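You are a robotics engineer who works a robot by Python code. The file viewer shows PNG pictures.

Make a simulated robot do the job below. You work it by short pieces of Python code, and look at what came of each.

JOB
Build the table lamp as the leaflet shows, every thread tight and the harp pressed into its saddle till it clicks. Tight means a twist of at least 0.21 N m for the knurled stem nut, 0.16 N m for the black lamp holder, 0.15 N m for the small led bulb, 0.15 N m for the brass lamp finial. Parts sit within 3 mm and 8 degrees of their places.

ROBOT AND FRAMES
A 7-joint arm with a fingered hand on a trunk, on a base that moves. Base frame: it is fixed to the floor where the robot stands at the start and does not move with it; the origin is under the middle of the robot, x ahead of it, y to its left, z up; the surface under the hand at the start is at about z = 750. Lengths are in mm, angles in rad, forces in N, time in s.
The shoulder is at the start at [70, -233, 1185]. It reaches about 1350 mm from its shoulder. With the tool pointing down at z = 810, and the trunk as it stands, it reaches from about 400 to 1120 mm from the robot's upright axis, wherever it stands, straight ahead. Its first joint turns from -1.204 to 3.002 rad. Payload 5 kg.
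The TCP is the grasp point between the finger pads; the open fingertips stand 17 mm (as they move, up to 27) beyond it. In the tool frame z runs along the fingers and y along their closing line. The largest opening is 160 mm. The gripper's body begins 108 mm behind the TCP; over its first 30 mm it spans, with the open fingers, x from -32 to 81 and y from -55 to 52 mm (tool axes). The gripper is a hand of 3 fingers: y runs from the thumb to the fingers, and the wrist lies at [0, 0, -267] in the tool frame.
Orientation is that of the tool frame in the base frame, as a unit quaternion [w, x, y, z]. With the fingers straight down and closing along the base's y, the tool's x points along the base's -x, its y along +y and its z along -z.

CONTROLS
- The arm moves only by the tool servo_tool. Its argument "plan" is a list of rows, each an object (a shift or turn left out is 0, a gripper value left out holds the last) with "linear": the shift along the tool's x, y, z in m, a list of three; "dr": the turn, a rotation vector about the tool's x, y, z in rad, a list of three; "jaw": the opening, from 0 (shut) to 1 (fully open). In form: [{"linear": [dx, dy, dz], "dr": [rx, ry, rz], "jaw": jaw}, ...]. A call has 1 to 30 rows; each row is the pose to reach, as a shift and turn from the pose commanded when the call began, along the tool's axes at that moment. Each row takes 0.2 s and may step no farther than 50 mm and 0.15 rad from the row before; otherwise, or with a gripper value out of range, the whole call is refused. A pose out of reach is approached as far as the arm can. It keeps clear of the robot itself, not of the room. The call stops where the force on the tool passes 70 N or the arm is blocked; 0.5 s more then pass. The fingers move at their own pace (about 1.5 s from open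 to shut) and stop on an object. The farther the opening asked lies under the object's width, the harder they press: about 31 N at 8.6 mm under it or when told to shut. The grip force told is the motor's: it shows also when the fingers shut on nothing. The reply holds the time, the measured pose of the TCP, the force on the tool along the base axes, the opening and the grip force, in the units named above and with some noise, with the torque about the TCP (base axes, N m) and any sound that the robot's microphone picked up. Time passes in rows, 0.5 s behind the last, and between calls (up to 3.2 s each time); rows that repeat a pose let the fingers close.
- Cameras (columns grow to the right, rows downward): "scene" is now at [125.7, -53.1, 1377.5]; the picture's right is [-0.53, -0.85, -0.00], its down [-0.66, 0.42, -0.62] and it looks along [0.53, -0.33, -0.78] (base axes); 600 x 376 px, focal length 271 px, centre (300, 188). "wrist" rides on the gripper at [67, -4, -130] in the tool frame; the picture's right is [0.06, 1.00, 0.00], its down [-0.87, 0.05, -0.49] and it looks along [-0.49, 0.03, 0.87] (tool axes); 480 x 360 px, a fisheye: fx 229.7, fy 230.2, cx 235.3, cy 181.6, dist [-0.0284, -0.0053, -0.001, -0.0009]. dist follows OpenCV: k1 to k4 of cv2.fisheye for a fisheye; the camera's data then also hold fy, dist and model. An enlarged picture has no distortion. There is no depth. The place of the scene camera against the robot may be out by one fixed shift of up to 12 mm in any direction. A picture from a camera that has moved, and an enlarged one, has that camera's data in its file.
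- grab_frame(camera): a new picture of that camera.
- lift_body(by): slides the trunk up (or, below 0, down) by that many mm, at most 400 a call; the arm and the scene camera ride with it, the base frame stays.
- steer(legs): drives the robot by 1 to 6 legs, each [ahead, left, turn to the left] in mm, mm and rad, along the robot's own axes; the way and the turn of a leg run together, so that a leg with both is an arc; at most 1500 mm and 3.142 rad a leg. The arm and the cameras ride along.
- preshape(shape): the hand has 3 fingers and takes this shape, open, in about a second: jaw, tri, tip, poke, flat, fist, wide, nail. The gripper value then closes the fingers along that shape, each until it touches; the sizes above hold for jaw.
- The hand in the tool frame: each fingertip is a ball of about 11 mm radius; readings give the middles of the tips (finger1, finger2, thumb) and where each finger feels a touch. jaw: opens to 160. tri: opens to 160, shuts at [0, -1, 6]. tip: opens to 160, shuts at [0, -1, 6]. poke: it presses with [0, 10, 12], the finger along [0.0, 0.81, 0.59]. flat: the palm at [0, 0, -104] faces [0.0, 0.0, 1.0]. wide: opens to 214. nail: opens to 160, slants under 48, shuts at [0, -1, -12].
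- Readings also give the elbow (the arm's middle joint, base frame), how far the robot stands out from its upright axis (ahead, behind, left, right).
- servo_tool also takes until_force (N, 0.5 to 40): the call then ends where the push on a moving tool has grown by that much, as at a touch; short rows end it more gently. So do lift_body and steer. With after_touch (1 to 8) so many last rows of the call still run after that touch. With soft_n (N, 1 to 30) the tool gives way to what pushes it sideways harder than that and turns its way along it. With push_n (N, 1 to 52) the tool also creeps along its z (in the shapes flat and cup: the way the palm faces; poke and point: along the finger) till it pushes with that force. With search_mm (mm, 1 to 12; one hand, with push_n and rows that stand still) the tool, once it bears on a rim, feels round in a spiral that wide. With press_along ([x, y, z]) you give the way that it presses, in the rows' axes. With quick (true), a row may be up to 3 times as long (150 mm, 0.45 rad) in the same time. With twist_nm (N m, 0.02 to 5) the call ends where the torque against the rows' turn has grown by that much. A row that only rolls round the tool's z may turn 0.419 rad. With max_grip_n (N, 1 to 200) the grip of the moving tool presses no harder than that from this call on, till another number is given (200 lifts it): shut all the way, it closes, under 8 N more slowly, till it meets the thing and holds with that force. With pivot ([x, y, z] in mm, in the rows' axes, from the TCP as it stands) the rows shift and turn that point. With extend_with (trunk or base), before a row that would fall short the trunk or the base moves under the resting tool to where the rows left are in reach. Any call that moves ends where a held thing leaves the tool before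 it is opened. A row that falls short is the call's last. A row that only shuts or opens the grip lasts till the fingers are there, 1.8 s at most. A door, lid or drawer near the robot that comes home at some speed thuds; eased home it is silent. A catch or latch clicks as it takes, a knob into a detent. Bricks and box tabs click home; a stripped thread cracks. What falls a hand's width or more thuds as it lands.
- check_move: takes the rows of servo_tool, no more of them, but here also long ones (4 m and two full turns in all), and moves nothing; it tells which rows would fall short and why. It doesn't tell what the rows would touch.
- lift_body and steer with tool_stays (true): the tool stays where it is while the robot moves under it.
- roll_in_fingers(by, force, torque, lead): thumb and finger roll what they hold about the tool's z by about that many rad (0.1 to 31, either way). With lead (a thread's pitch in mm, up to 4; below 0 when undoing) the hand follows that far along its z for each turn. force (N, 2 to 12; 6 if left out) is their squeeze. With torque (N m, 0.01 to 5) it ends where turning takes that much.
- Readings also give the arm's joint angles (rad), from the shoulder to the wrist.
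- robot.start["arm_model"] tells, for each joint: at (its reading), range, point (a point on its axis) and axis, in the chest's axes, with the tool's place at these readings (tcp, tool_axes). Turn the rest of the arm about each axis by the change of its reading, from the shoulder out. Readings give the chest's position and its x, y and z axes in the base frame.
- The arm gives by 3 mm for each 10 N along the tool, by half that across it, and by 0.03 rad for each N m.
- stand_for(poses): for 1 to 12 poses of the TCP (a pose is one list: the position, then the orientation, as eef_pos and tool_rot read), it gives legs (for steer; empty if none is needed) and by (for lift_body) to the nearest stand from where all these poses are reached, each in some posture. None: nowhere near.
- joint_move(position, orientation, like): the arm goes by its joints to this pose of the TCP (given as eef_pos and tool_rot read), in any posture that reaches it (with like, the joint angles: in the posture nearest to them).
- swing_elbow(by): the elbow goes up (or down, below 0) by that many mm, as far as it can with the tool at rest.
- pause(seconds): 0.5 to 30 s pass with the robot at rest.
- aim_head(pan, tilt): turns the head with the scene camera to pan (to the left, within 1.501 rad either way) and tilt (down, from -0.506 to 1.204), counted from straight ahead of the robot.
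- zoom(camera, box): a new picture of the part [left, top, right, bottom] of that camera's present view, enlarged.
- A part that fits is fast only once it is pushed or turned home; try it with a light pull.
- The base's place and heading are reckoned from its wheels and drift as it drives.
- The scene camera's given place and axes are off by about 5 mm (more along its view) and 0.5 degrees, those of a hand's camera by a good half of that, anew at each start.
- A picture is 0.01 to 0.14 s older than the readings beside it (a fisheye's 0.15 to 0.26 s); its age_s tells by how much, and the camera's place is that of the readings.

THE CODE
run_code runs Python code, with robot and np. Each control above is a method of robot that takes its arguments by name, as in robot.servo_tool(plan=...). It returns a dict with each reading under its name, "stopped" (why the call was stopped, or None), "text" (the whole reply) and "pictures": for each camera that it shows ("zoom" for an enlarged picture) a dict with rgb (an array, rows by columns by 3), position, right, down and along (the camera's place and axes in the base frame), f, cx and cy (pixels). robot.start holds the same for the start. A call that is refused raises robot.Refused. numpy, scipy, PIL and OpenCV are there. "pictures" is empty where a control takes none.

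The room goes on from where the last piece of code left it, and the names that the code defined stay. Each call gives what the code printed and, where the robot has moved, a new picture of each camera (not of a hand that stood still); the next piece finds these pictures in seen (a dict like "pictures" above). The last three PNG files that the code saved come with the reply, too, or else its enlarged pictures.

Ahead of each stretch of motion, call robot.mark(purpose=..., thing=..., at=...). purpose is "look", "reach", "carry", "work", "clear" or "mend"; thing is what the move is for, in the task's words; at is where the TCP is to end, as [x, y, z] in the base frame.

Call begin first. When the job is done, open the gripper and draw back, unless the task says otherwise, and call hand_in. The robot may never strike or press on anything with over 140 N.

Request:
begin()

```text
The code runs in /workdir/runs/start0.
clock: 0.0
eef_pos: [520.5, -608.1, 1054.9]
tool_rot: [-0.001, 0.0, 1.0, 0.001]
force: [0.0, -0.2, -0.3]
wrist_torque: [0.01, 0.0, 0.01]
finger_gap: 159.9
gripper_force: 0.1
shape: jaw
fingertips: [[15.7, 89.6, 7.2], [-14.7, 90.3, 6.8], [0.5, -92.7, 4.6]]
joint angles: [0.023, 2.182, -0.031, 2.07, -1.246, 0.522, 0.569]
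elbow: [102.4, -692.8, 1508.0]
trunk travel left (down, up): [-575.0, 365.0]
robot x, y, heading: [-1.3, -3.1, 0.002]
stands out: [580.0, 280.0, 280.0, 802.0]
chest position: [1.9, -6.8, 1184.7]
chest axes: [[1.0, 0.0, -0.0021], [0.0, 1.0, 0.0057], [0.0021, -0.0057, 1.0]]
head pan, tilt: [-0.557, 0.892]
at 0 s; pictures: scene, wrist
```

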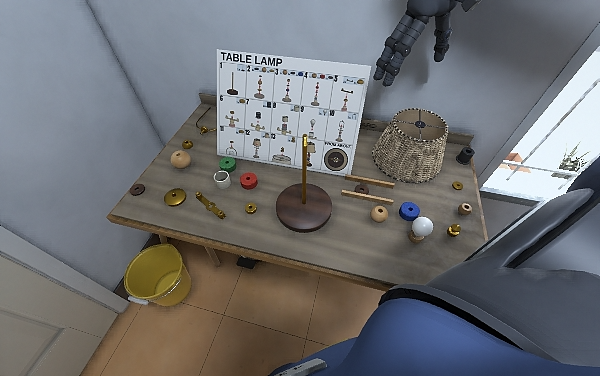

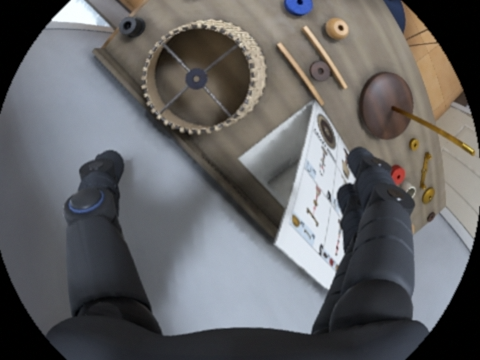

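```python
import numpy as np, json
from PIL import Image
print(robot.start.keys())
for k,v in robot.start.items():
    if k not in('pictures','text'): print(k,v)
for c,p in robot.start['pictures'].items():
    print(c,{k:(v if k!='rgb' else v.shape) for k,v in p.items()})
r=robot.zoom(camera='scene',box=[205,40,380,185])
p=r['pictures']['zoom'];print({k:(v if k!='rgb' else v.shape) for k,v in p.items()})
Image.fromarray(p['rgb']).save('leaf.png')
```

```text
dict_keys(['stopped', 'text', 'clock', 'eef_pos', 'tool_rot', 'force', 'wrist_torque', 'finger_gap', 'gripper_force', 'shape', 'fingertips', 'joint angles', 'elbow', 'trunk travel left (down, up)', 'robot x, y, heading', 'stands out', 'chest position', 'chest axes', 'head pan, tilt', 'pictures', 'arm_model'])
stopped None
clock 0.0
eef_pos [520.5, -608.1, 1054.9]
tool_rot [-0.001, 0.0, 1.0, 0.001]
force [0.0, -0.2, -0.3]
wrist_torque [0.01, 0.0, 0.01]
finger_gap 159.9
gripper_force 0.1
shape jaw
fingertips [[15.7, 89.6, 7.2], [-14.7, 90.3, 6.8], [0.5, -92.7, 4.6]]
joint angles [0.023, 2.182, -0.031, 2.07, -1.246, 0.522, 0.569]
elbow [102.4, -692.8, 1508.0]
trunk travel left (down, up) [-575.0, 365.0]
robot x, y, heading [-1.3, -3.1, 0.002]
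stands out [580.0, 280.0, 280.0, 802.0]
chest position [1.9, -6.8, 1184.7]
chest axes [[1.0, 0.0, -0.0021], [0.0, 1.0, 0.0057], [0.0021, -0.0057, 1.0]]
head pan, tilt [-0.557, 0.892]
arm_model {'at': [0.02321, 2.18114, -0.03194, 2.07014, -1.24669, 0.52098, 0.5695], 'range': [[-1.15192, 2.96706], [-0.40143, 2.56563], [-2.56563, 2.56563], [0.03491, 2.51327], [-1.46608, 1.46608], [-2.00713, 2.00713], [-3.00197, 3.00197]], 'point': [[67.5, -138.5, 1.5], [67.5, -226.5, 2.0], [65.0, -364.0, 99.3], [97.0, -685.5, 326.4], [489.8, -553.9, 227.9], [515.4, -594.2, 146.7], [515.5, -594.8, 91.7]], 'axis': [[0.0, -1.0, 0.0057], [-0.9997, -0.0001, -0.0254], [-0.0146, -0.8162, 0.5777], [0.0111, 0.5775, 0.8163], [0.466, -0.7253, 0.5068], [0.8422, 0.5391, -0.0029], [0.0032, -0.0104, -0.9999]], 'slides': [False, False, False, False, False, False, False], 'tcp': [516.2, -597.0, -120.1], 'tool_axes': [[-1.0, 0.0, -0.0032], [0.0, 0.9999, -0.0104], [0.0032, -0.0104, -0.9999]]}
scene {'position': array([ 125.7,  -53.1, 1377.5]), 'right': array([-0.5289, -0.8487, -0.0037]), 'down': array([-0.662 ,  0.4153, -0.6239]), 'along': array([ 0.531 , -0.3275, -0.7815]), 'f': 271.3, 'cx': 300.0, 'cy': 188.0, 'age_s': 0.042, 'rgb': (376, 600, 3)}
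wrist {'position': array([ 454.8, -613.1, 1184.2]), 'right': array([-6.300e-02,  9.981e-01,  3.000e-04]), 'down': array([0.869 , 0.0546, 0.4918]), 'along': array([ 0.4908,  0.0313, -0.8707]), 'f': 229.7, 'cx': 235.3, 'cy': 181.6, 'fy': 230.2, 'dist': array([-0.0284, -0.0053, -0.001 , -0.0009]), 'model': 'fisheye', 'age_s': 0.196, 'rgb': (360, 480, 3)}
{'position': array([ 125.7,  -53.1, 1377.5]), 'right': array([-0.5289, -0.8487, -0.0037]), 'down': array([-0.662 ,  0.4153, -0.6239]), 'along': array([ 0.531 , -0.3275, -0.7815]), 'f': 703.6, 'cx': 319.4, 'cy': 383.8, 'age_s': 0.042, 'rgb': (376, 600, 3)}
at 0 s; pictures: leaf.png
```

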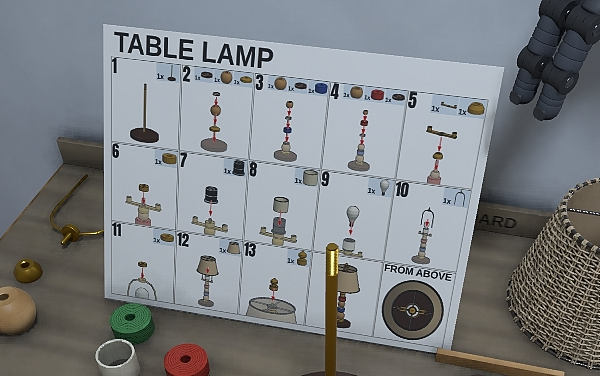

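```python
def Z(box,name,cam='scene',s=2):
    r=robot.zoom(camera=cam,box=list(box))
    p=r['pictures']['zoom']
    im=Image.fromarray(p['rgb'])
    if s!=1: im=im.resize((int(im.width*s),int(im.height*s)),Image.LANCZOS)
    im.save(name+'.png')
    return p
z1=Z([215,58,295,108],'a')
z2=Z([270,62,370,124],'b')
z3=Z([213,92,303,148],'c')
```

```text
at 0 s; pictures: a.png, b.png, c.png
```

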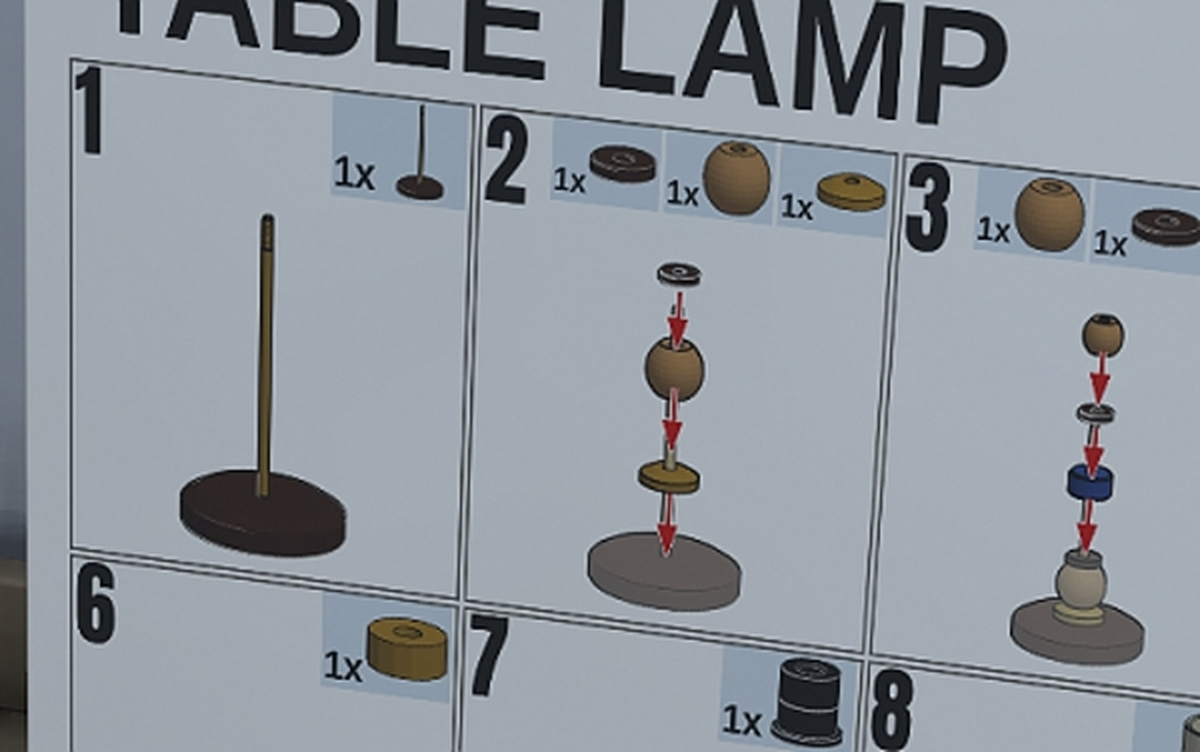

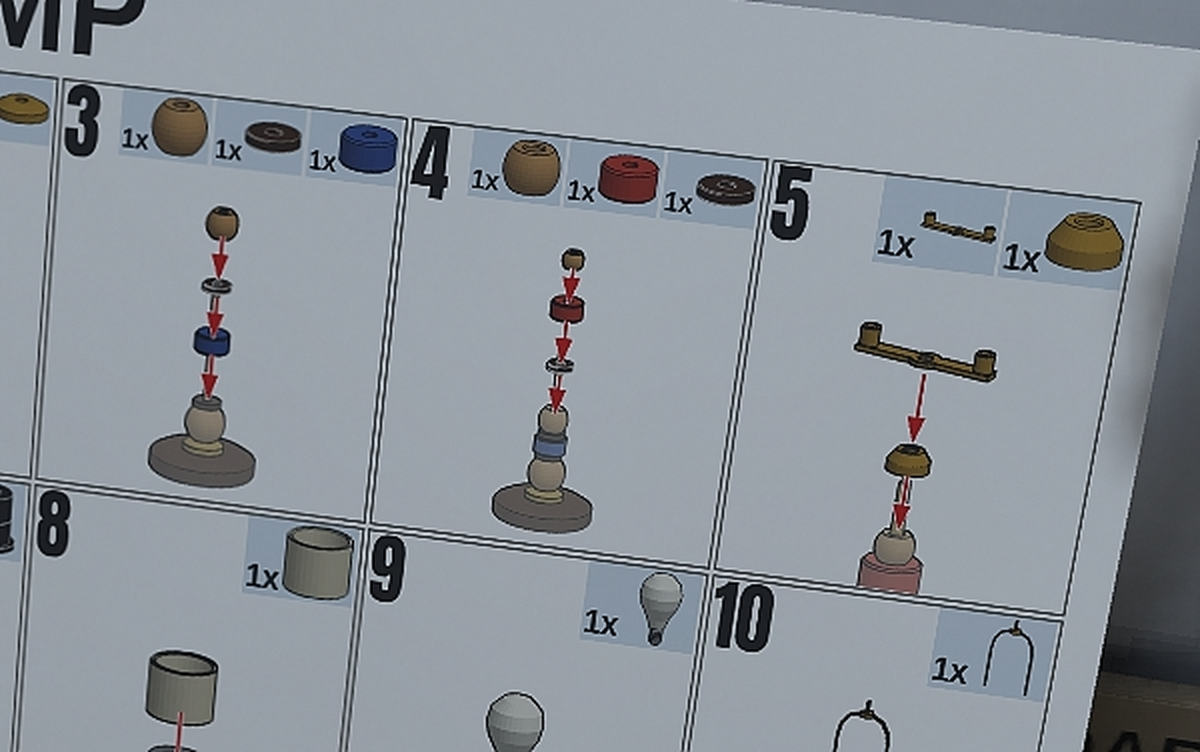

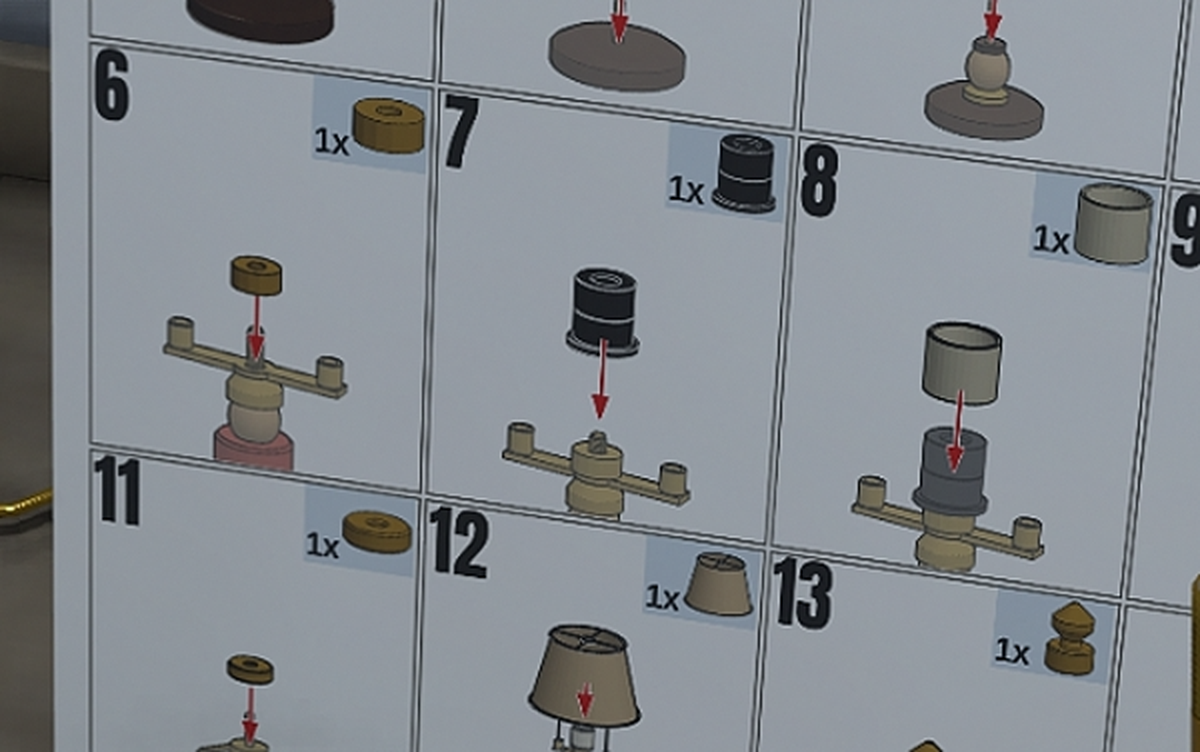

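```python
z1=Z([213,123,303,175],'a')
z2=Z([285,98,370,151],'b')
z3=Z([285,130,360,177],'c')
```

```text
at 0 s; pictures: a.png, b.png, c.png
```

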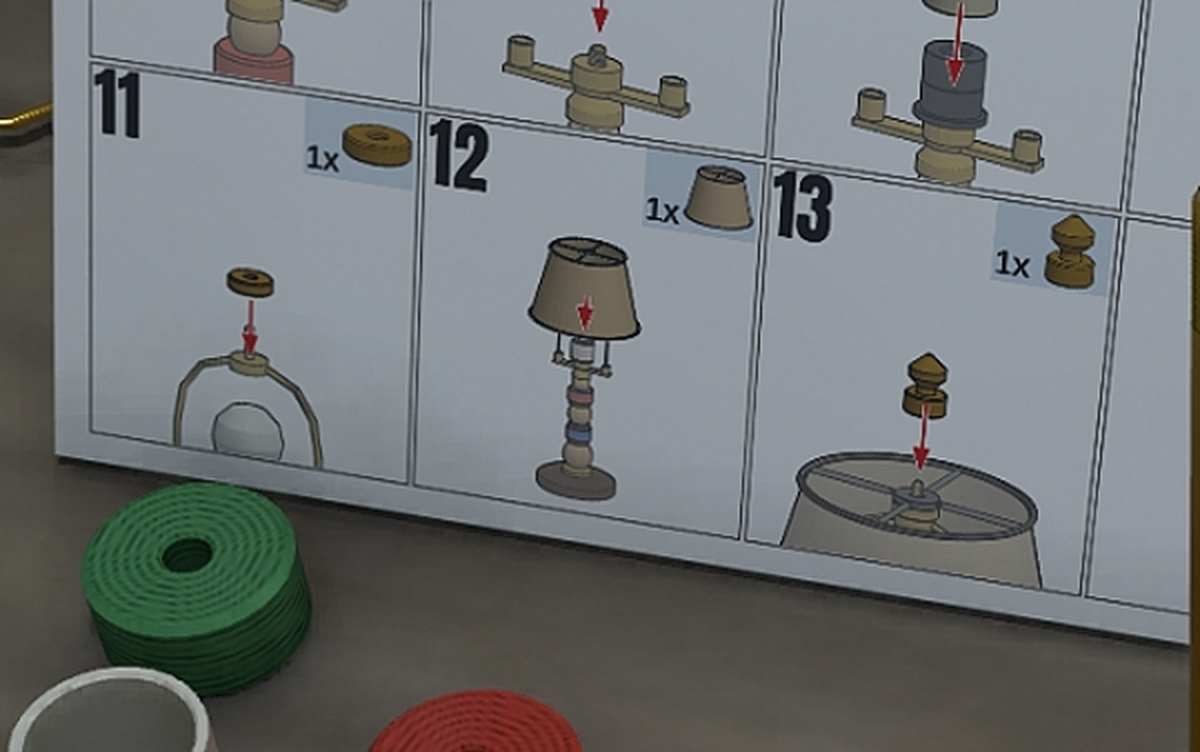

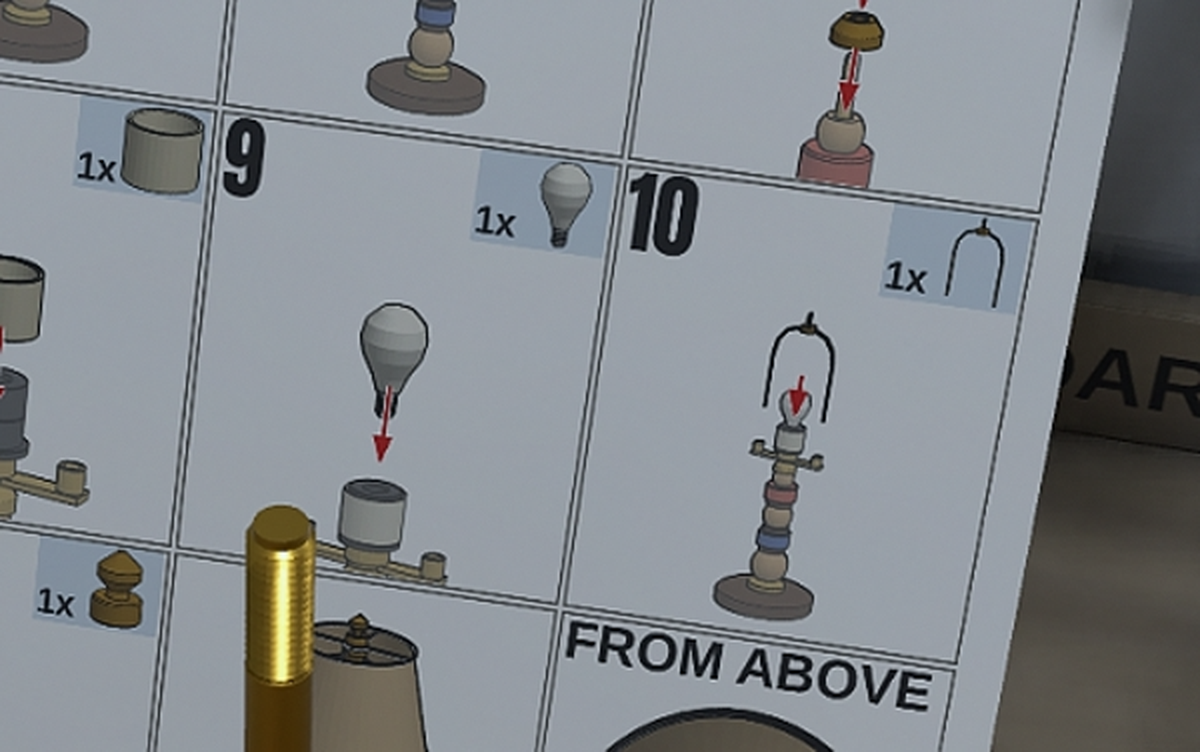

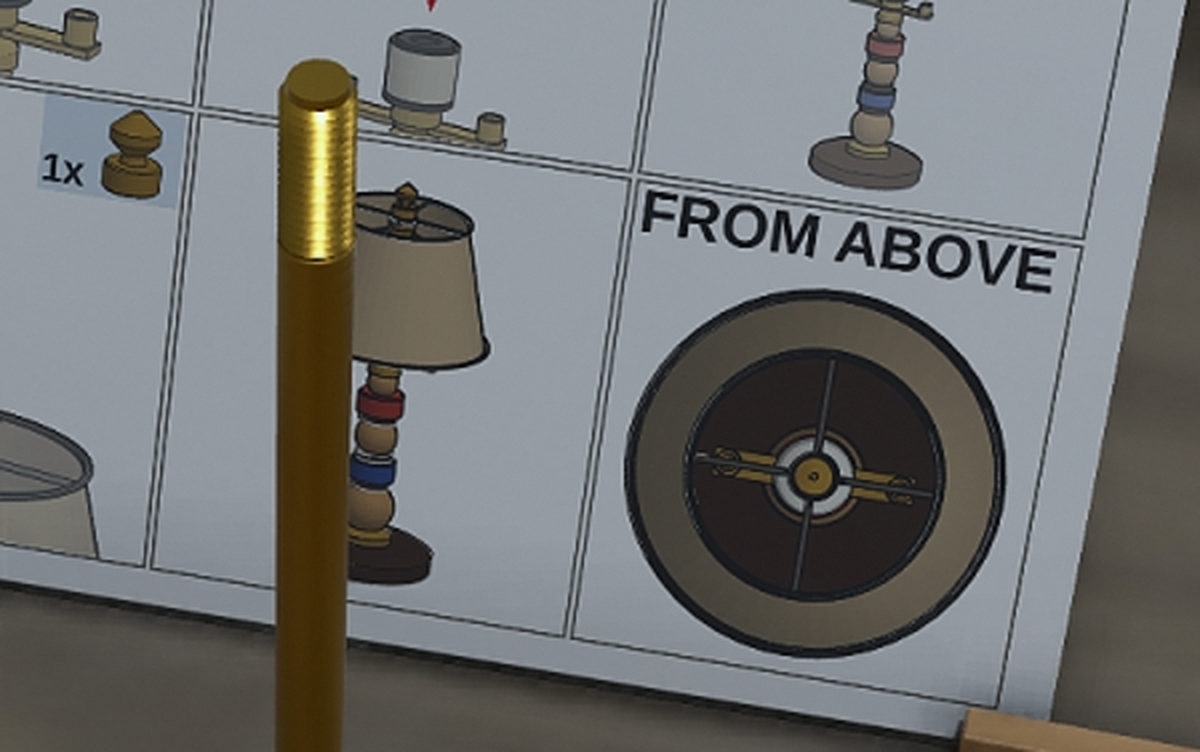

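```python
zl=Z([120,130,280,230],'a')
zm=Z([260,120,420,240],'b')
zr=Z([350,130,500,250],'c')
```

```text
at 0 s; pictures: a.png, b.png, c.png
```

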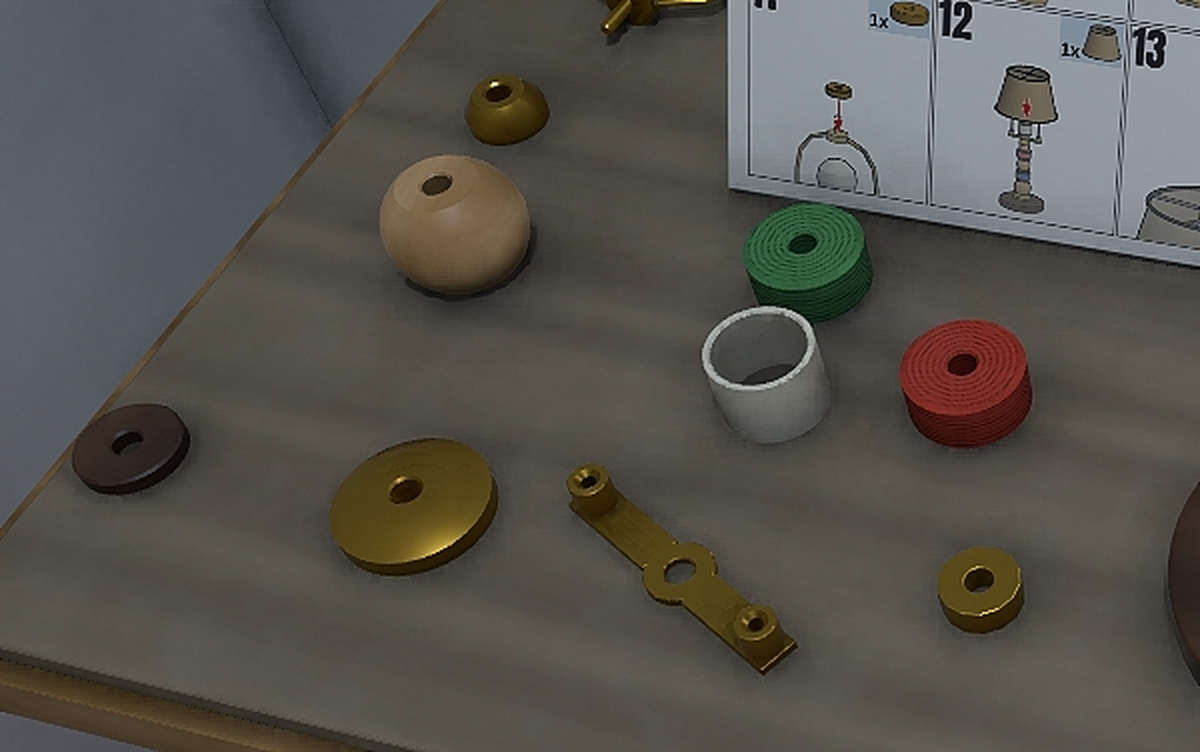

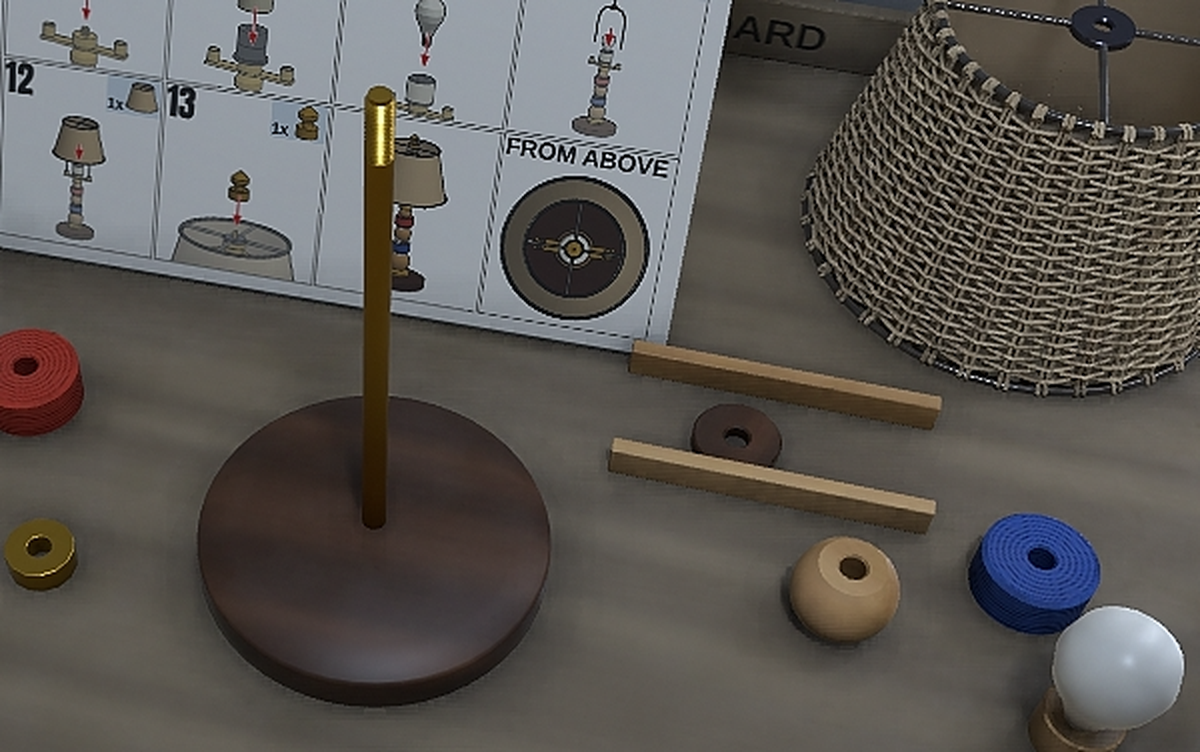

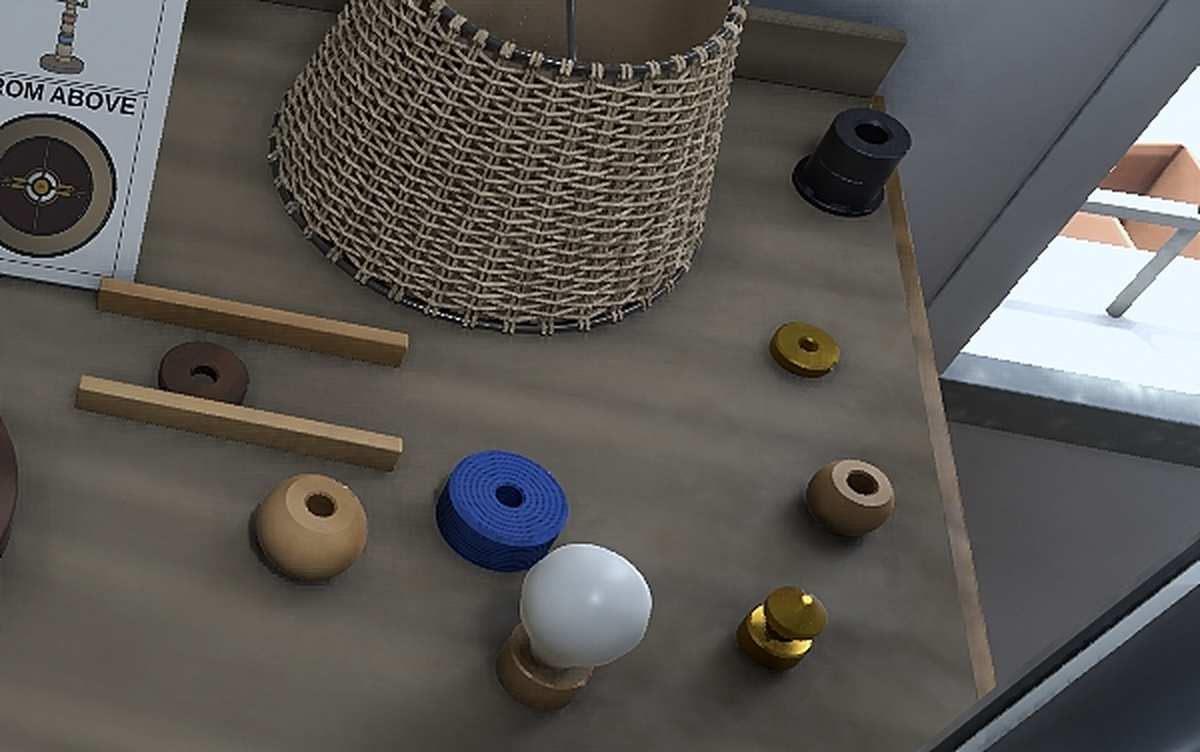

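```python
zh=Z([165,85,245,160],'a')
zm=Z([340,200,500,300],'b')
Image.fromarray(robot.start['pictures']['wrist']['rgb']).resize((1440,1080),Image.LANCZOS).save('c.png')
```

```text
at 0 s; pictures: a.png, b.png, c.png
```

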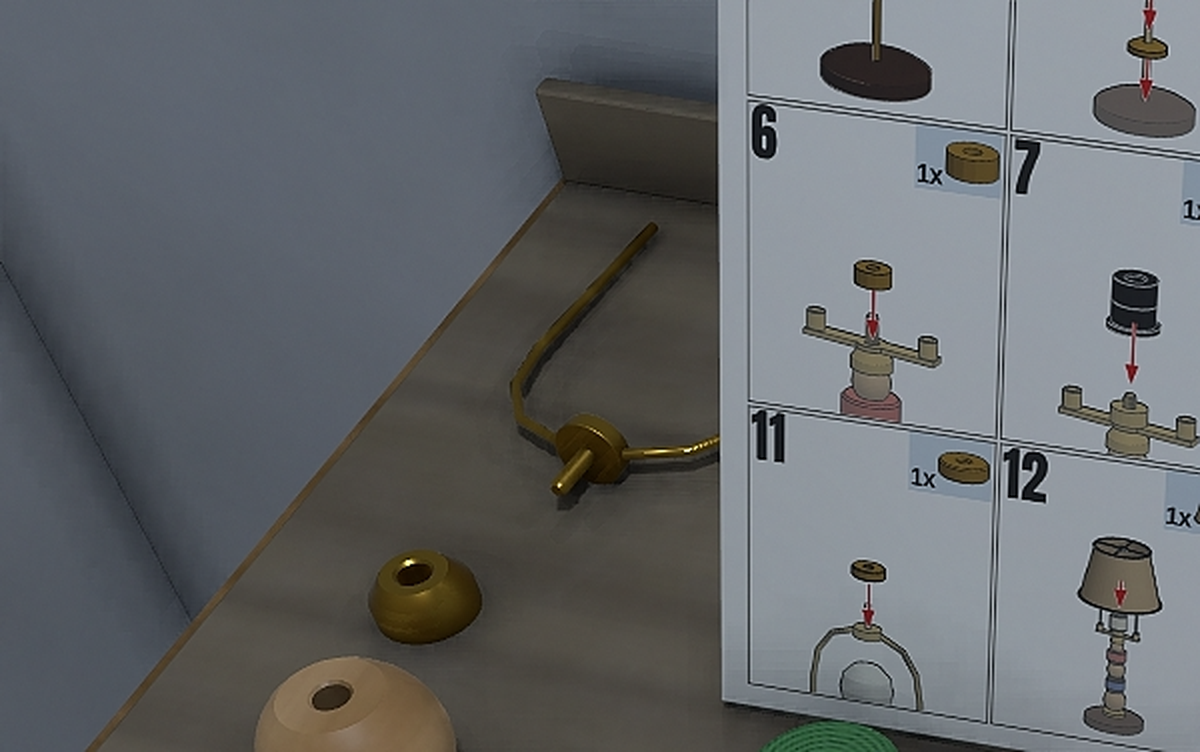

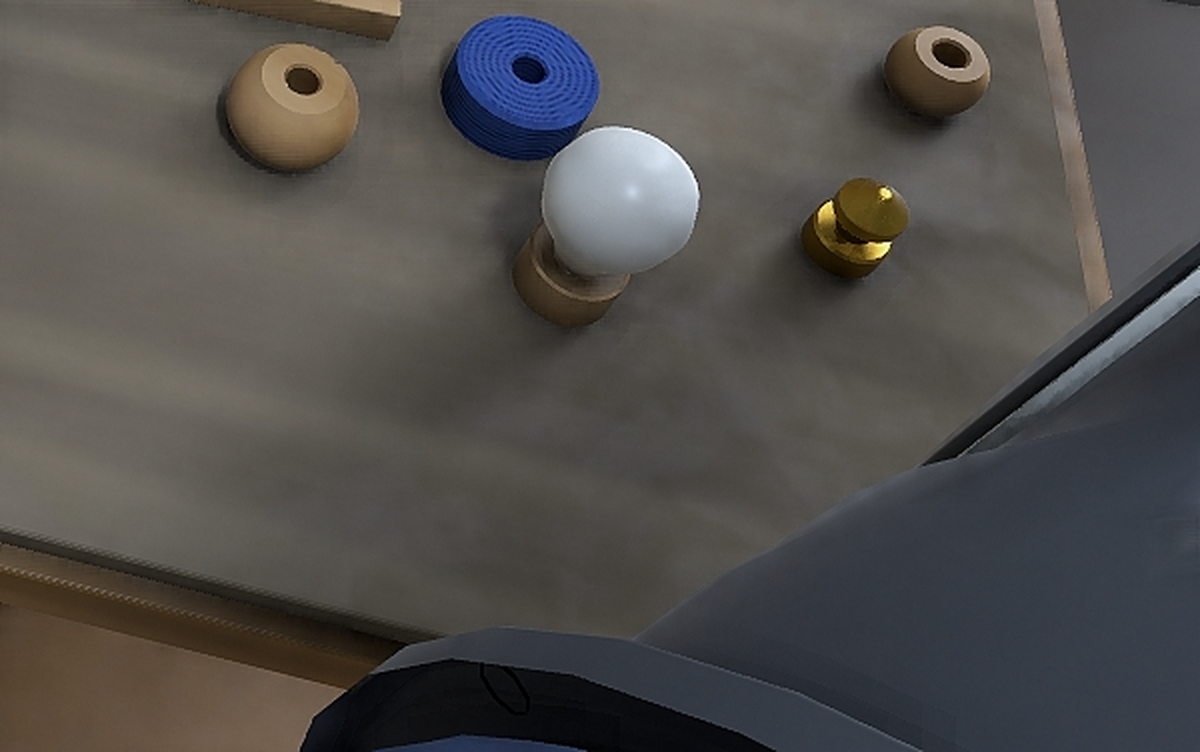

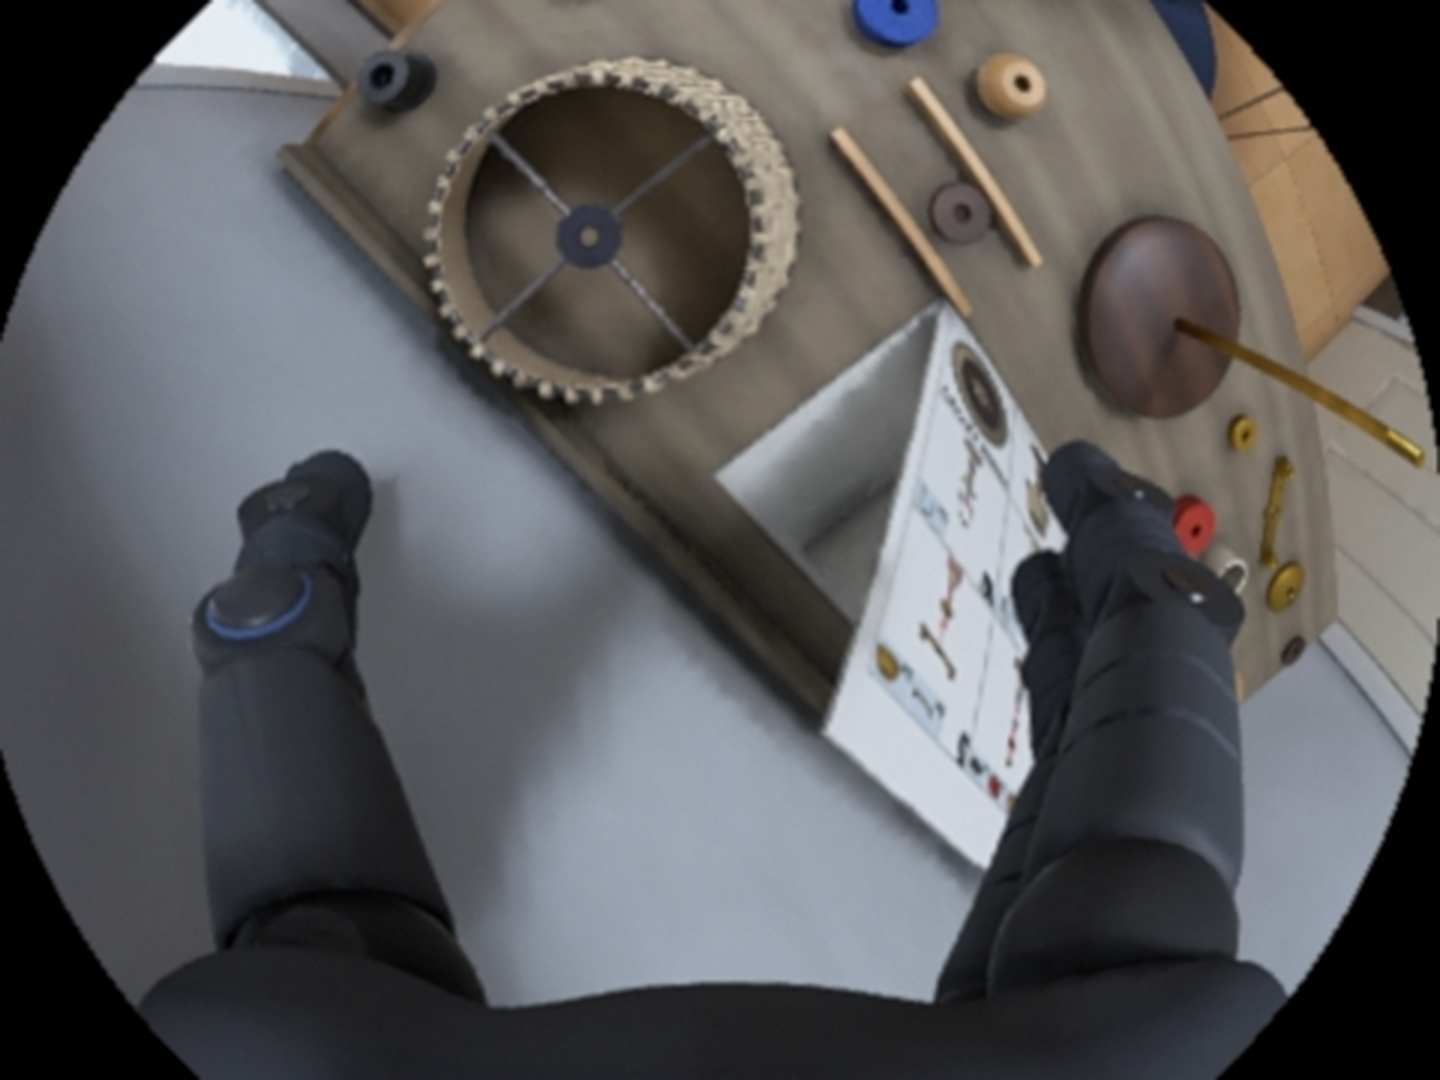

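```python
import cv2
from scipy.spatial.transform import Rotation as Rot
np.set_printoptions(precision=1,suppress=True,linewidth=150)
def ray(p,u,v):
    if p.get('model')=='fisheye':
        K=np.array([[p['f'],0,p['cx']],[0,p['fy'],p['cy']],[0,0,1.]])
        x,y=cv2.fisheye.undistortPoints(np.array([[[u,v]]],float),K,np.array(p['dist'],float))[0,0]
    else:
        x=(u-p['cx'])/p['f'];y=(v-p['cy'])/p.get('fy',p['f'])
    d=np.array(p['right'])*x+np.array(p['down'])*y+np.array(p['along'])
    return np.array(p['position'],float),d/np.linalg.norm(d)
def onz(p,u,v,z):
    o,d=ray(p,u,v);return o+d*(z-o[2])/d[2]
def proj(p,X):
    X=np.atleast_2d(X)-np.array(p['position'])
    c=np.stack([X@np.array(p['right']),X@np.array(p['down']),X@np.array(p['along'])],1)
    if p.get('model')=='fisheye':
        r=np.hypot(c[:,0],c[:,1]);th=np.arctan2(r,c[:,2]);k=p['dist']
        td=th*(1+k[0]*th**2+k[1]*th**4+k[2]*th**6+k[3]*th**8)
        s=td/np.maximum(r,1e-9)
        return np.stack([p['cx']+p['f']*c[:,0]*s,p['cy']+p['fy']*c[:,1]*s],1)
    return np.stack([p['cx']+p['f']*c[:,0]/c[:,2],p['cy']+p.get('fy',p['f'])*c[:,1]/c[:,2]],1)
def tri(*rays):
    A=np.zeros((3,3));b=np.zeros(3)
    for o,d in rays:
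        M=np.eye(3)-np.outer(d,d);A+=M;b+=M@o
    X=np.linalg.solve(A,b)
    return X,[float(np.linalg.norm(np.cross(X-o,d))) for o,d in rays]
S0=robot.start['pictures']['scene'];W0=robot.start['pictures']['wrist']
zl=Z([120,130,280,230],'a');zm=Z([260,120,420,240],'b');zr=Z([350,130,500,250],'c')
def w3(u,v): return ray(W0,(u+.5)/3-.5,(v+.5)/3-.5)
print('stem top',tri(ray(zm,379/2,95/2),w3(1420,460)))
print('stem foot',tri(ray(zm,374/2,521/2),w3(1180,324)))
print('disc',tri(ray(zm,737/2,436/2),w3(961,213)))
print('ball m',tri(ray(zm,853/2,568/2),w3(1022,83)))
print('blue',tri(ray(zm,1042/2,558/2),w3(899,5)))
print('hub',tri(ray(zm,1103/2,26/2),w3(589,237)))
print('holder',tri(ray(zr,871/2,131/2),w3(381,76)))
print('red',tri(ray(zl,962/2,363/2),w3(1196,531)))
print('nut',tri(ray(zl,978/2,580/2),w3(1245,435)))
print('disc l',tri(ray(zl,127/2,443/2),w3(1294,651)))
for n,(u,v) in dict(FL=(108,217),BL=(203,103),BR=(472,147),FR=(487,243),F=(380,287)).items(): print(n,onz(S0,u,v,750))
for n,(u,v) in dict(LL=(217,155),LR=(352,174)).items(): print(n,onz(S0,u,v,750))
print('leaf top right',tri(ray(S0,370,65),w3(825,733)))
import os
for f in 'abc': os.remove(f+'.png')
```

```text
stem top (array([ 483.4, -285. , 1016. ]), [0.8980441370001627, 0.8980441370000067])
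stem foot (array([ 481.4, -282.8,  784.2]), [2.007395788618021, 2.007395788618095])
disc (array([ 444.9, -457.1,  764.1]), [1.9181340619142104, 1.9181340619143472])
ball m (array([ 352.7, -435.2,  789.7]), [2.526228177710942, 2.5262281777109177])
blue (array([ 317.5, -511.9,  780.3]), [2.4739646709191745, 2.4739646709191048])
hub (array([ 472.8, -662.3,  892.6]), [2.8024499575011337, 2.8024499575012474])
holder (array([ 371.6, -809.8,  795.1]), [2.154931173020934, 2.1549311730209046])
red (array([ 644.1, -195.8,  778.1]), [0.20196358424389918, 0.20196358424391325])
nut (array([ 557.5, -159.2,  764.9]), [0.41700350680014925, 0.4170035068000432])
disc l (array([795.3,  92.4, 756.4]), [2.241382548690242, 2.241382548690598])
FL [745.  182.5 750. ]
BL [1121.1 -218.6  750. ]
BR [ 394.8 -897.9  750. ]
FR [ 147.9 -623.9  750. ]
F [ 208.6 -317.8  750. ]
LL [ 814.5 -158.5  750. ]
LR [ 513.7 -481.1  750. ]
leaf top right (array([ 609.4, -565.2, 1028.9]), [0.6434662200597936, 0.6434662200598856])
at 0 s; pictures: 014_zoom.png, 015_zoom.png, 016_zoom.png
```

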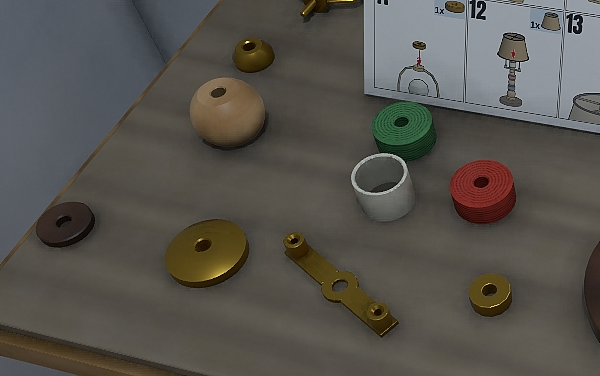

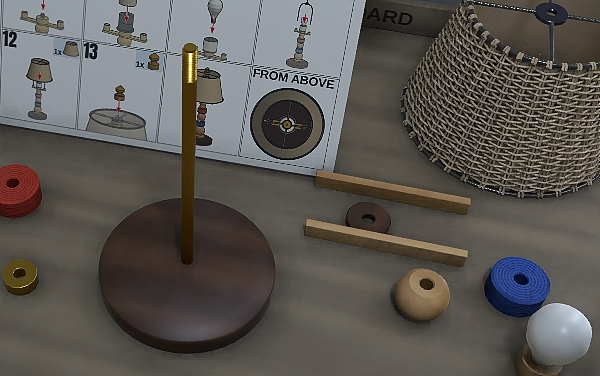

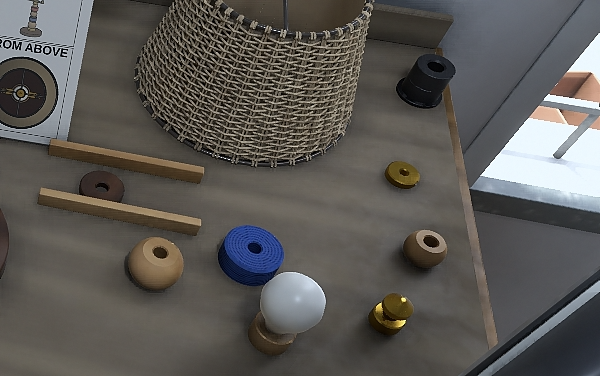

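```python
def zat(X,w=100,cam='scene',P=None,name=None,s=2):
    P=P or (S0 if cam=='scene' else W0)
    u,v=proj(P,np.array(X,float))[0]
    H,Wd=P['rgb'].shape[:2]
    h=w*H/Wd
    l=min(max(u-w/2,0),Wd-w);t=min(max(v-h/2,0),H-h)
    r=robot.zoom(camera=cam,box=[float(l),float(t),float(l+w),float(t+h)])
    p=r['pictures']['zoom']
    if name: save(p['rgb'],name,s)
    return p
def save(a,name,s=2):
    im=Image.fromarray(np.asarray(a).astype(np.uint8))
    if s!=1: im=im.resize((int(im.width*s),int(im.height*s)),Image.LANCZOS)
    im.save(name+'.png')
za=Z([122,172,202,222],'a')
zb=Z([270,172,370,235],'b')
zc=Z([160,128,240,178],'c')
for p in(za,zb,zc):print(p['f'],p['cx'],p['cy'])
```

```text
2035.0 1335.0 120.5
1619.4 180.6 95.5
2035.0 1050.0 450.5
at 0 s; pictures: a.png, b.png, c.png
```

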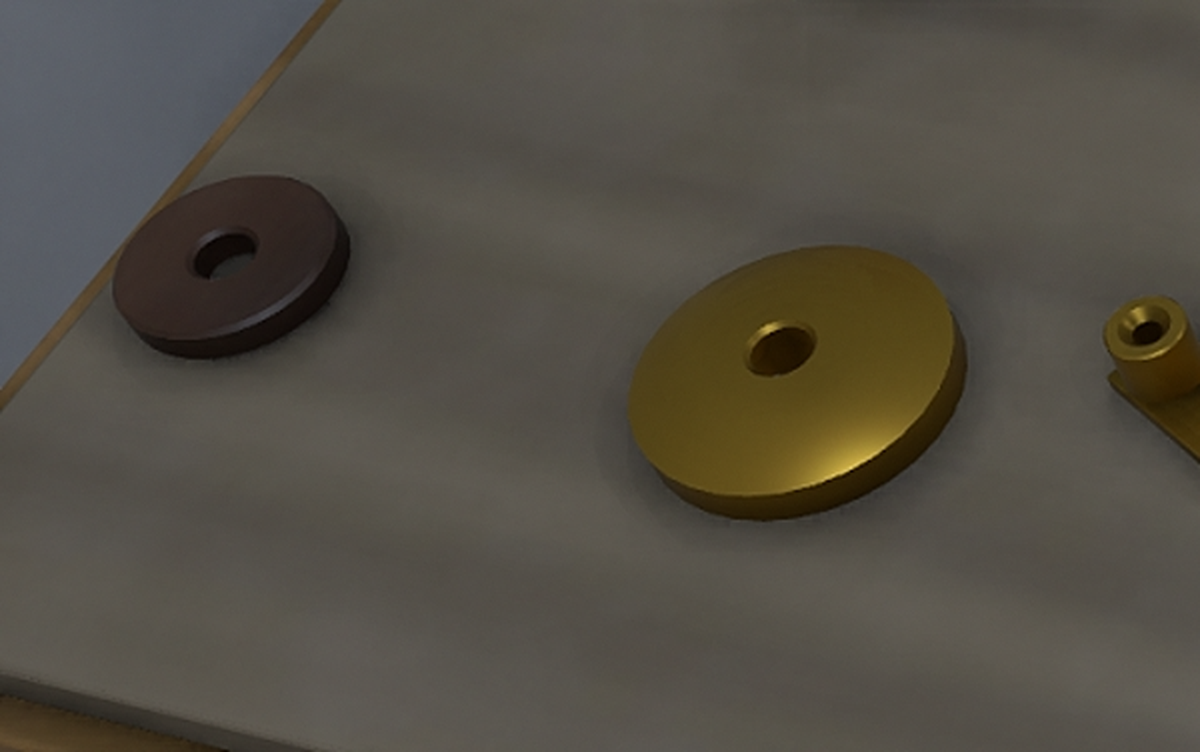

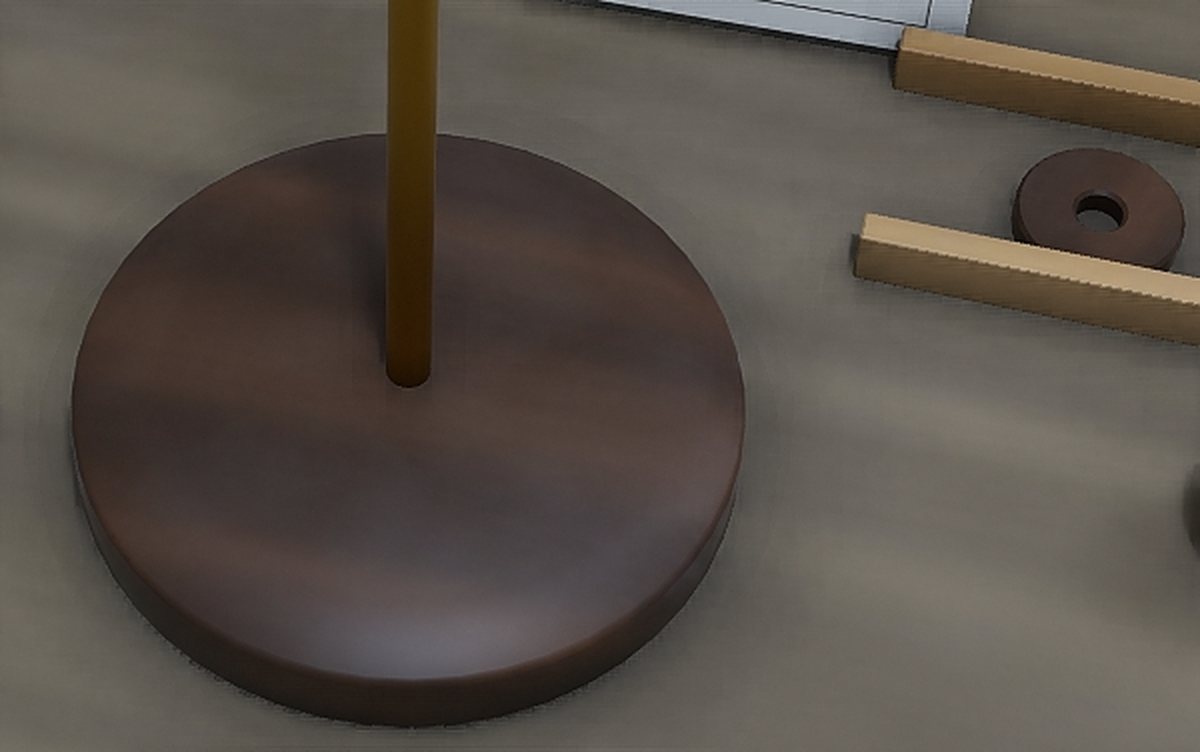

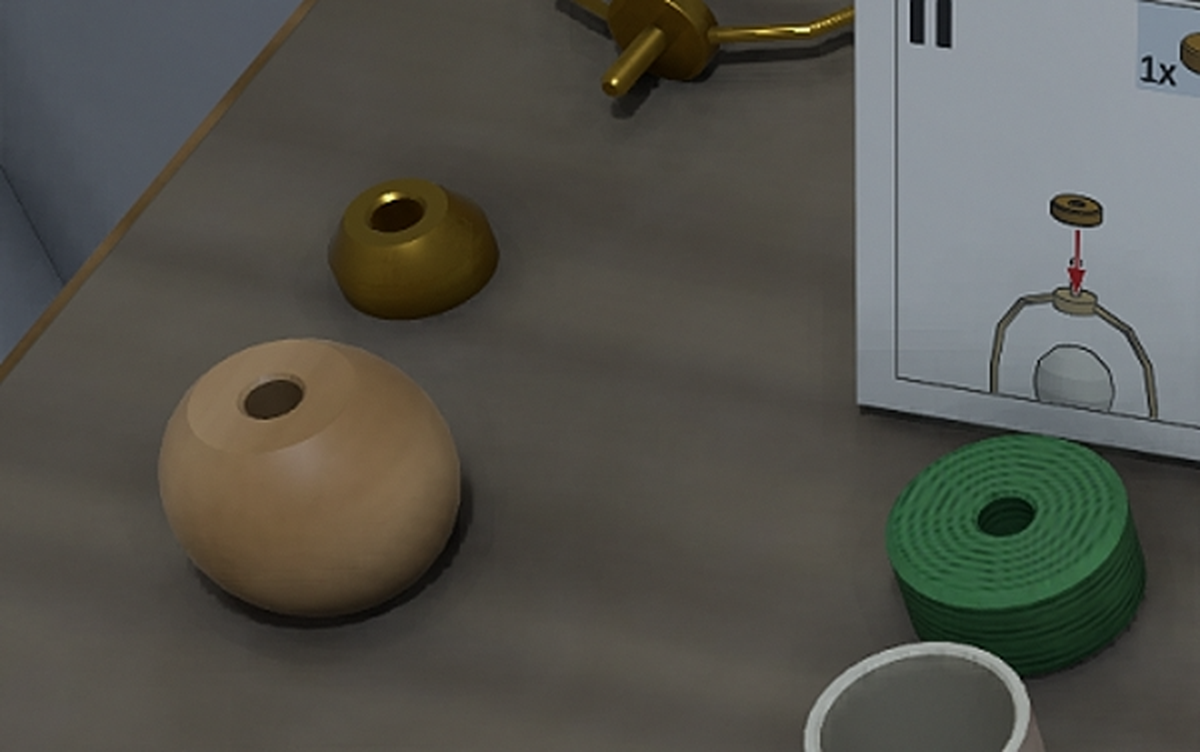

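```python
from scipy.optimize import least_squares
def circ(p,pts,z,s=2):
    P=np.array([onz(p,u/s,v/s,z)[:2] for u,v in pts])
    A=np.c_[2*P,np.ones(len(P))];b=(P**2).sum(1)
    c=np.linalg.lstsq(A,b,rcond=None)[0]
    r=np.sqrt(c[2]+c[0]**2+c[1]**2)
    return c[:2],2*r,np.abs(np.linalg.norm(P-c[:2],axis=1)-r).max()
def rev(p,rings,z0=750,s=2,same=()):
    # rings: list of pixel lists; ring 0 lies at z0; common vertical axis
    c,d,_=circ(p,rings[0],z0,s)
    n=len(rings)
    def f(x):
        out=[]
        for i,pts in enumerate(rings):
            z=z0 if i==0 else x[2+n+i-1]
            for u,v in pts: out.append(np.linalg.norm(onz(p,u/s,v/s,z)[:2]-x[:2])-x[2+i])
        for i,j in same: out.append(5*(x[2+i]-x[2+j]))
        return out
    x0=np.r_[c,[d/2/(1+i*.3) for i in range(n)],[z0+8]*(n-1)]
    r=least_squares(f,x0);x=r.x
    return dict(c=x[:2],d=2*x[2:2+n],h=x[2+n:]-z0,err=round(np.abs(r.fun).max(),2))
print('cap',rev(za,[[(665,487),(700,510),(765,520),(850,502),(920,455),(960,395)],[(629,405),(660,468),(750,496),(850,474),(925,415),(954,330),(920,270),(835,246),(720,276),(655,335)],[(744,358),(770,378),(803,366),(817,340),(790,320),(758,332)]],same=[(0,1)]))
print('disc',rev(za,[[(140,340),(200,358),(270,342),(325,302),(349,255)],[(113,288),(135,328),(190,340),(265,322),(320,278),(339,225),(315,188),(265,176),(190,193),(135,235)],[(192,262),(215,279),(245,268),(258,243),(237,231),(206,241)]],same=[(0,1)]))
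print('base',rev(zb,[[(100,545),(180,645),(290,708),(410,726),(540,702),(650,632),(718,540)],[(73,410),(100,530),(230,645),(410,684),(580,645),(700,545),(745,410),(690,255),(560,162),(300,148),(170,215),(100,300)],[(387,372),(395,383),(409,388),(423,383),(431,372)]],same=[(0,1)]))
print('green',rev(zc,[[(915,632),(1040,674),(1100,650),(1135,612),(1146,575)],[(887,535),(915,590),(985,608),(1070,585),(1120,535),(1125,485),(1085,446),(1020,435),(940,458)],[(978,520),(1002,537),(1030,524),(1034,510),(1010,497),(985,506)]],same=[(0,1)]))
print('neck',rev(zc,[[(345,298),(370,314),(410,319),(455,305),(487,280)],[(345,220),(360,243),(390,247),(430,232),(448,205),(435,186),(405,180),(365,193)],[(370,217),(392,233),(418,222),(425,205),(402,193),(378,203)]]))
print('ballL top',circ(zc,[(187,415),(205,442),(250,451),(310,435),(350,395),(345,360),(300,340),(230,356)],798))
for a in [(160,465),(461,485),(310,617),(300,338)]: print(onz(zc,a[0]/2,a[1]/2,774))
print('stem width',np.linalg.norm(onz(zb,387/2,372/2,780)-onz(zb,431/2,372/2,780)))
```

```text
cap {'c': array([710.8,   6.6]), 'd': array([59.9, 59.9, 13.5]), 'h': array([ 7.4, 13.6]), 'err': np.float64(0.52)}
disc {'c': array([799. ,  93.1]), 'd': array([41.5, 41.5, 12.1]), 'h': array([5.3, 5.9]), 'err': np.float64(0.37)}
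base {'c': array([ 484.9, -286.8]), 'd': array([154.1, 154.1,  61.3]), 'h': array([ 17. , -21.4]), 'err': np.float64(2.77)}
green {'c': array([ 743.1, -169.4]), 'd': array([49.3, 49.3, 11.5]), 'h': array([21.1, 21.8]), 'err': np.float64(0.36)}
neck {'c': array([909.9, -91.6]), 'd': array([35. , 22.2, 12.5]), 'h': array([15.5, 15.4]), 'err': np.float64(0.51)}
ballL top (array([828., -51.]), np.float64(32.266969544375556), np.float64(0.1906255241026571))
[848.7 -25.5 774. ]
[809.6 -76.8 774. ]
[789.4 -39.3 774. ]
[871.  -61.5 774. ]
stem width 9.942061330196413
at 0 s; pictures: none, as the robot has not moved
```

```python
print('base',rev(zb,[[(100,545),(180,645),(290,708),(410,726),(540,702),(650,632),(718,540)],[(73,410),(100,530),(230,645),(410,684),(580,645),(700,545),(745,410),(690,255),(560,162),(300,148),(170,215),(100,300)]],same=[(0,1)]))
for z in(767,772,776,780):print(z,onz(zb,409/2,371/2,z))
zd=Z([188,168,272,222],'a')
ze=Z([360,195,445,248],'b')
zf=Z([410,178,500,240],'c')
```

```text
base {'c': array([ 484.9, -286.8]), 'd': array([154.1, 154.2]), 'h': array([17.]), 'err': np.float64(1.3)}
767 [ 489.5 -290.2  767. ]
772 [ 486.5 -288.2  772. ]
776 [ 484.1 -286.7  776. ]
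780 [ 481.8 -285.1  780. ]
at 0 s; pictures: a.png, b.png, c.png
```

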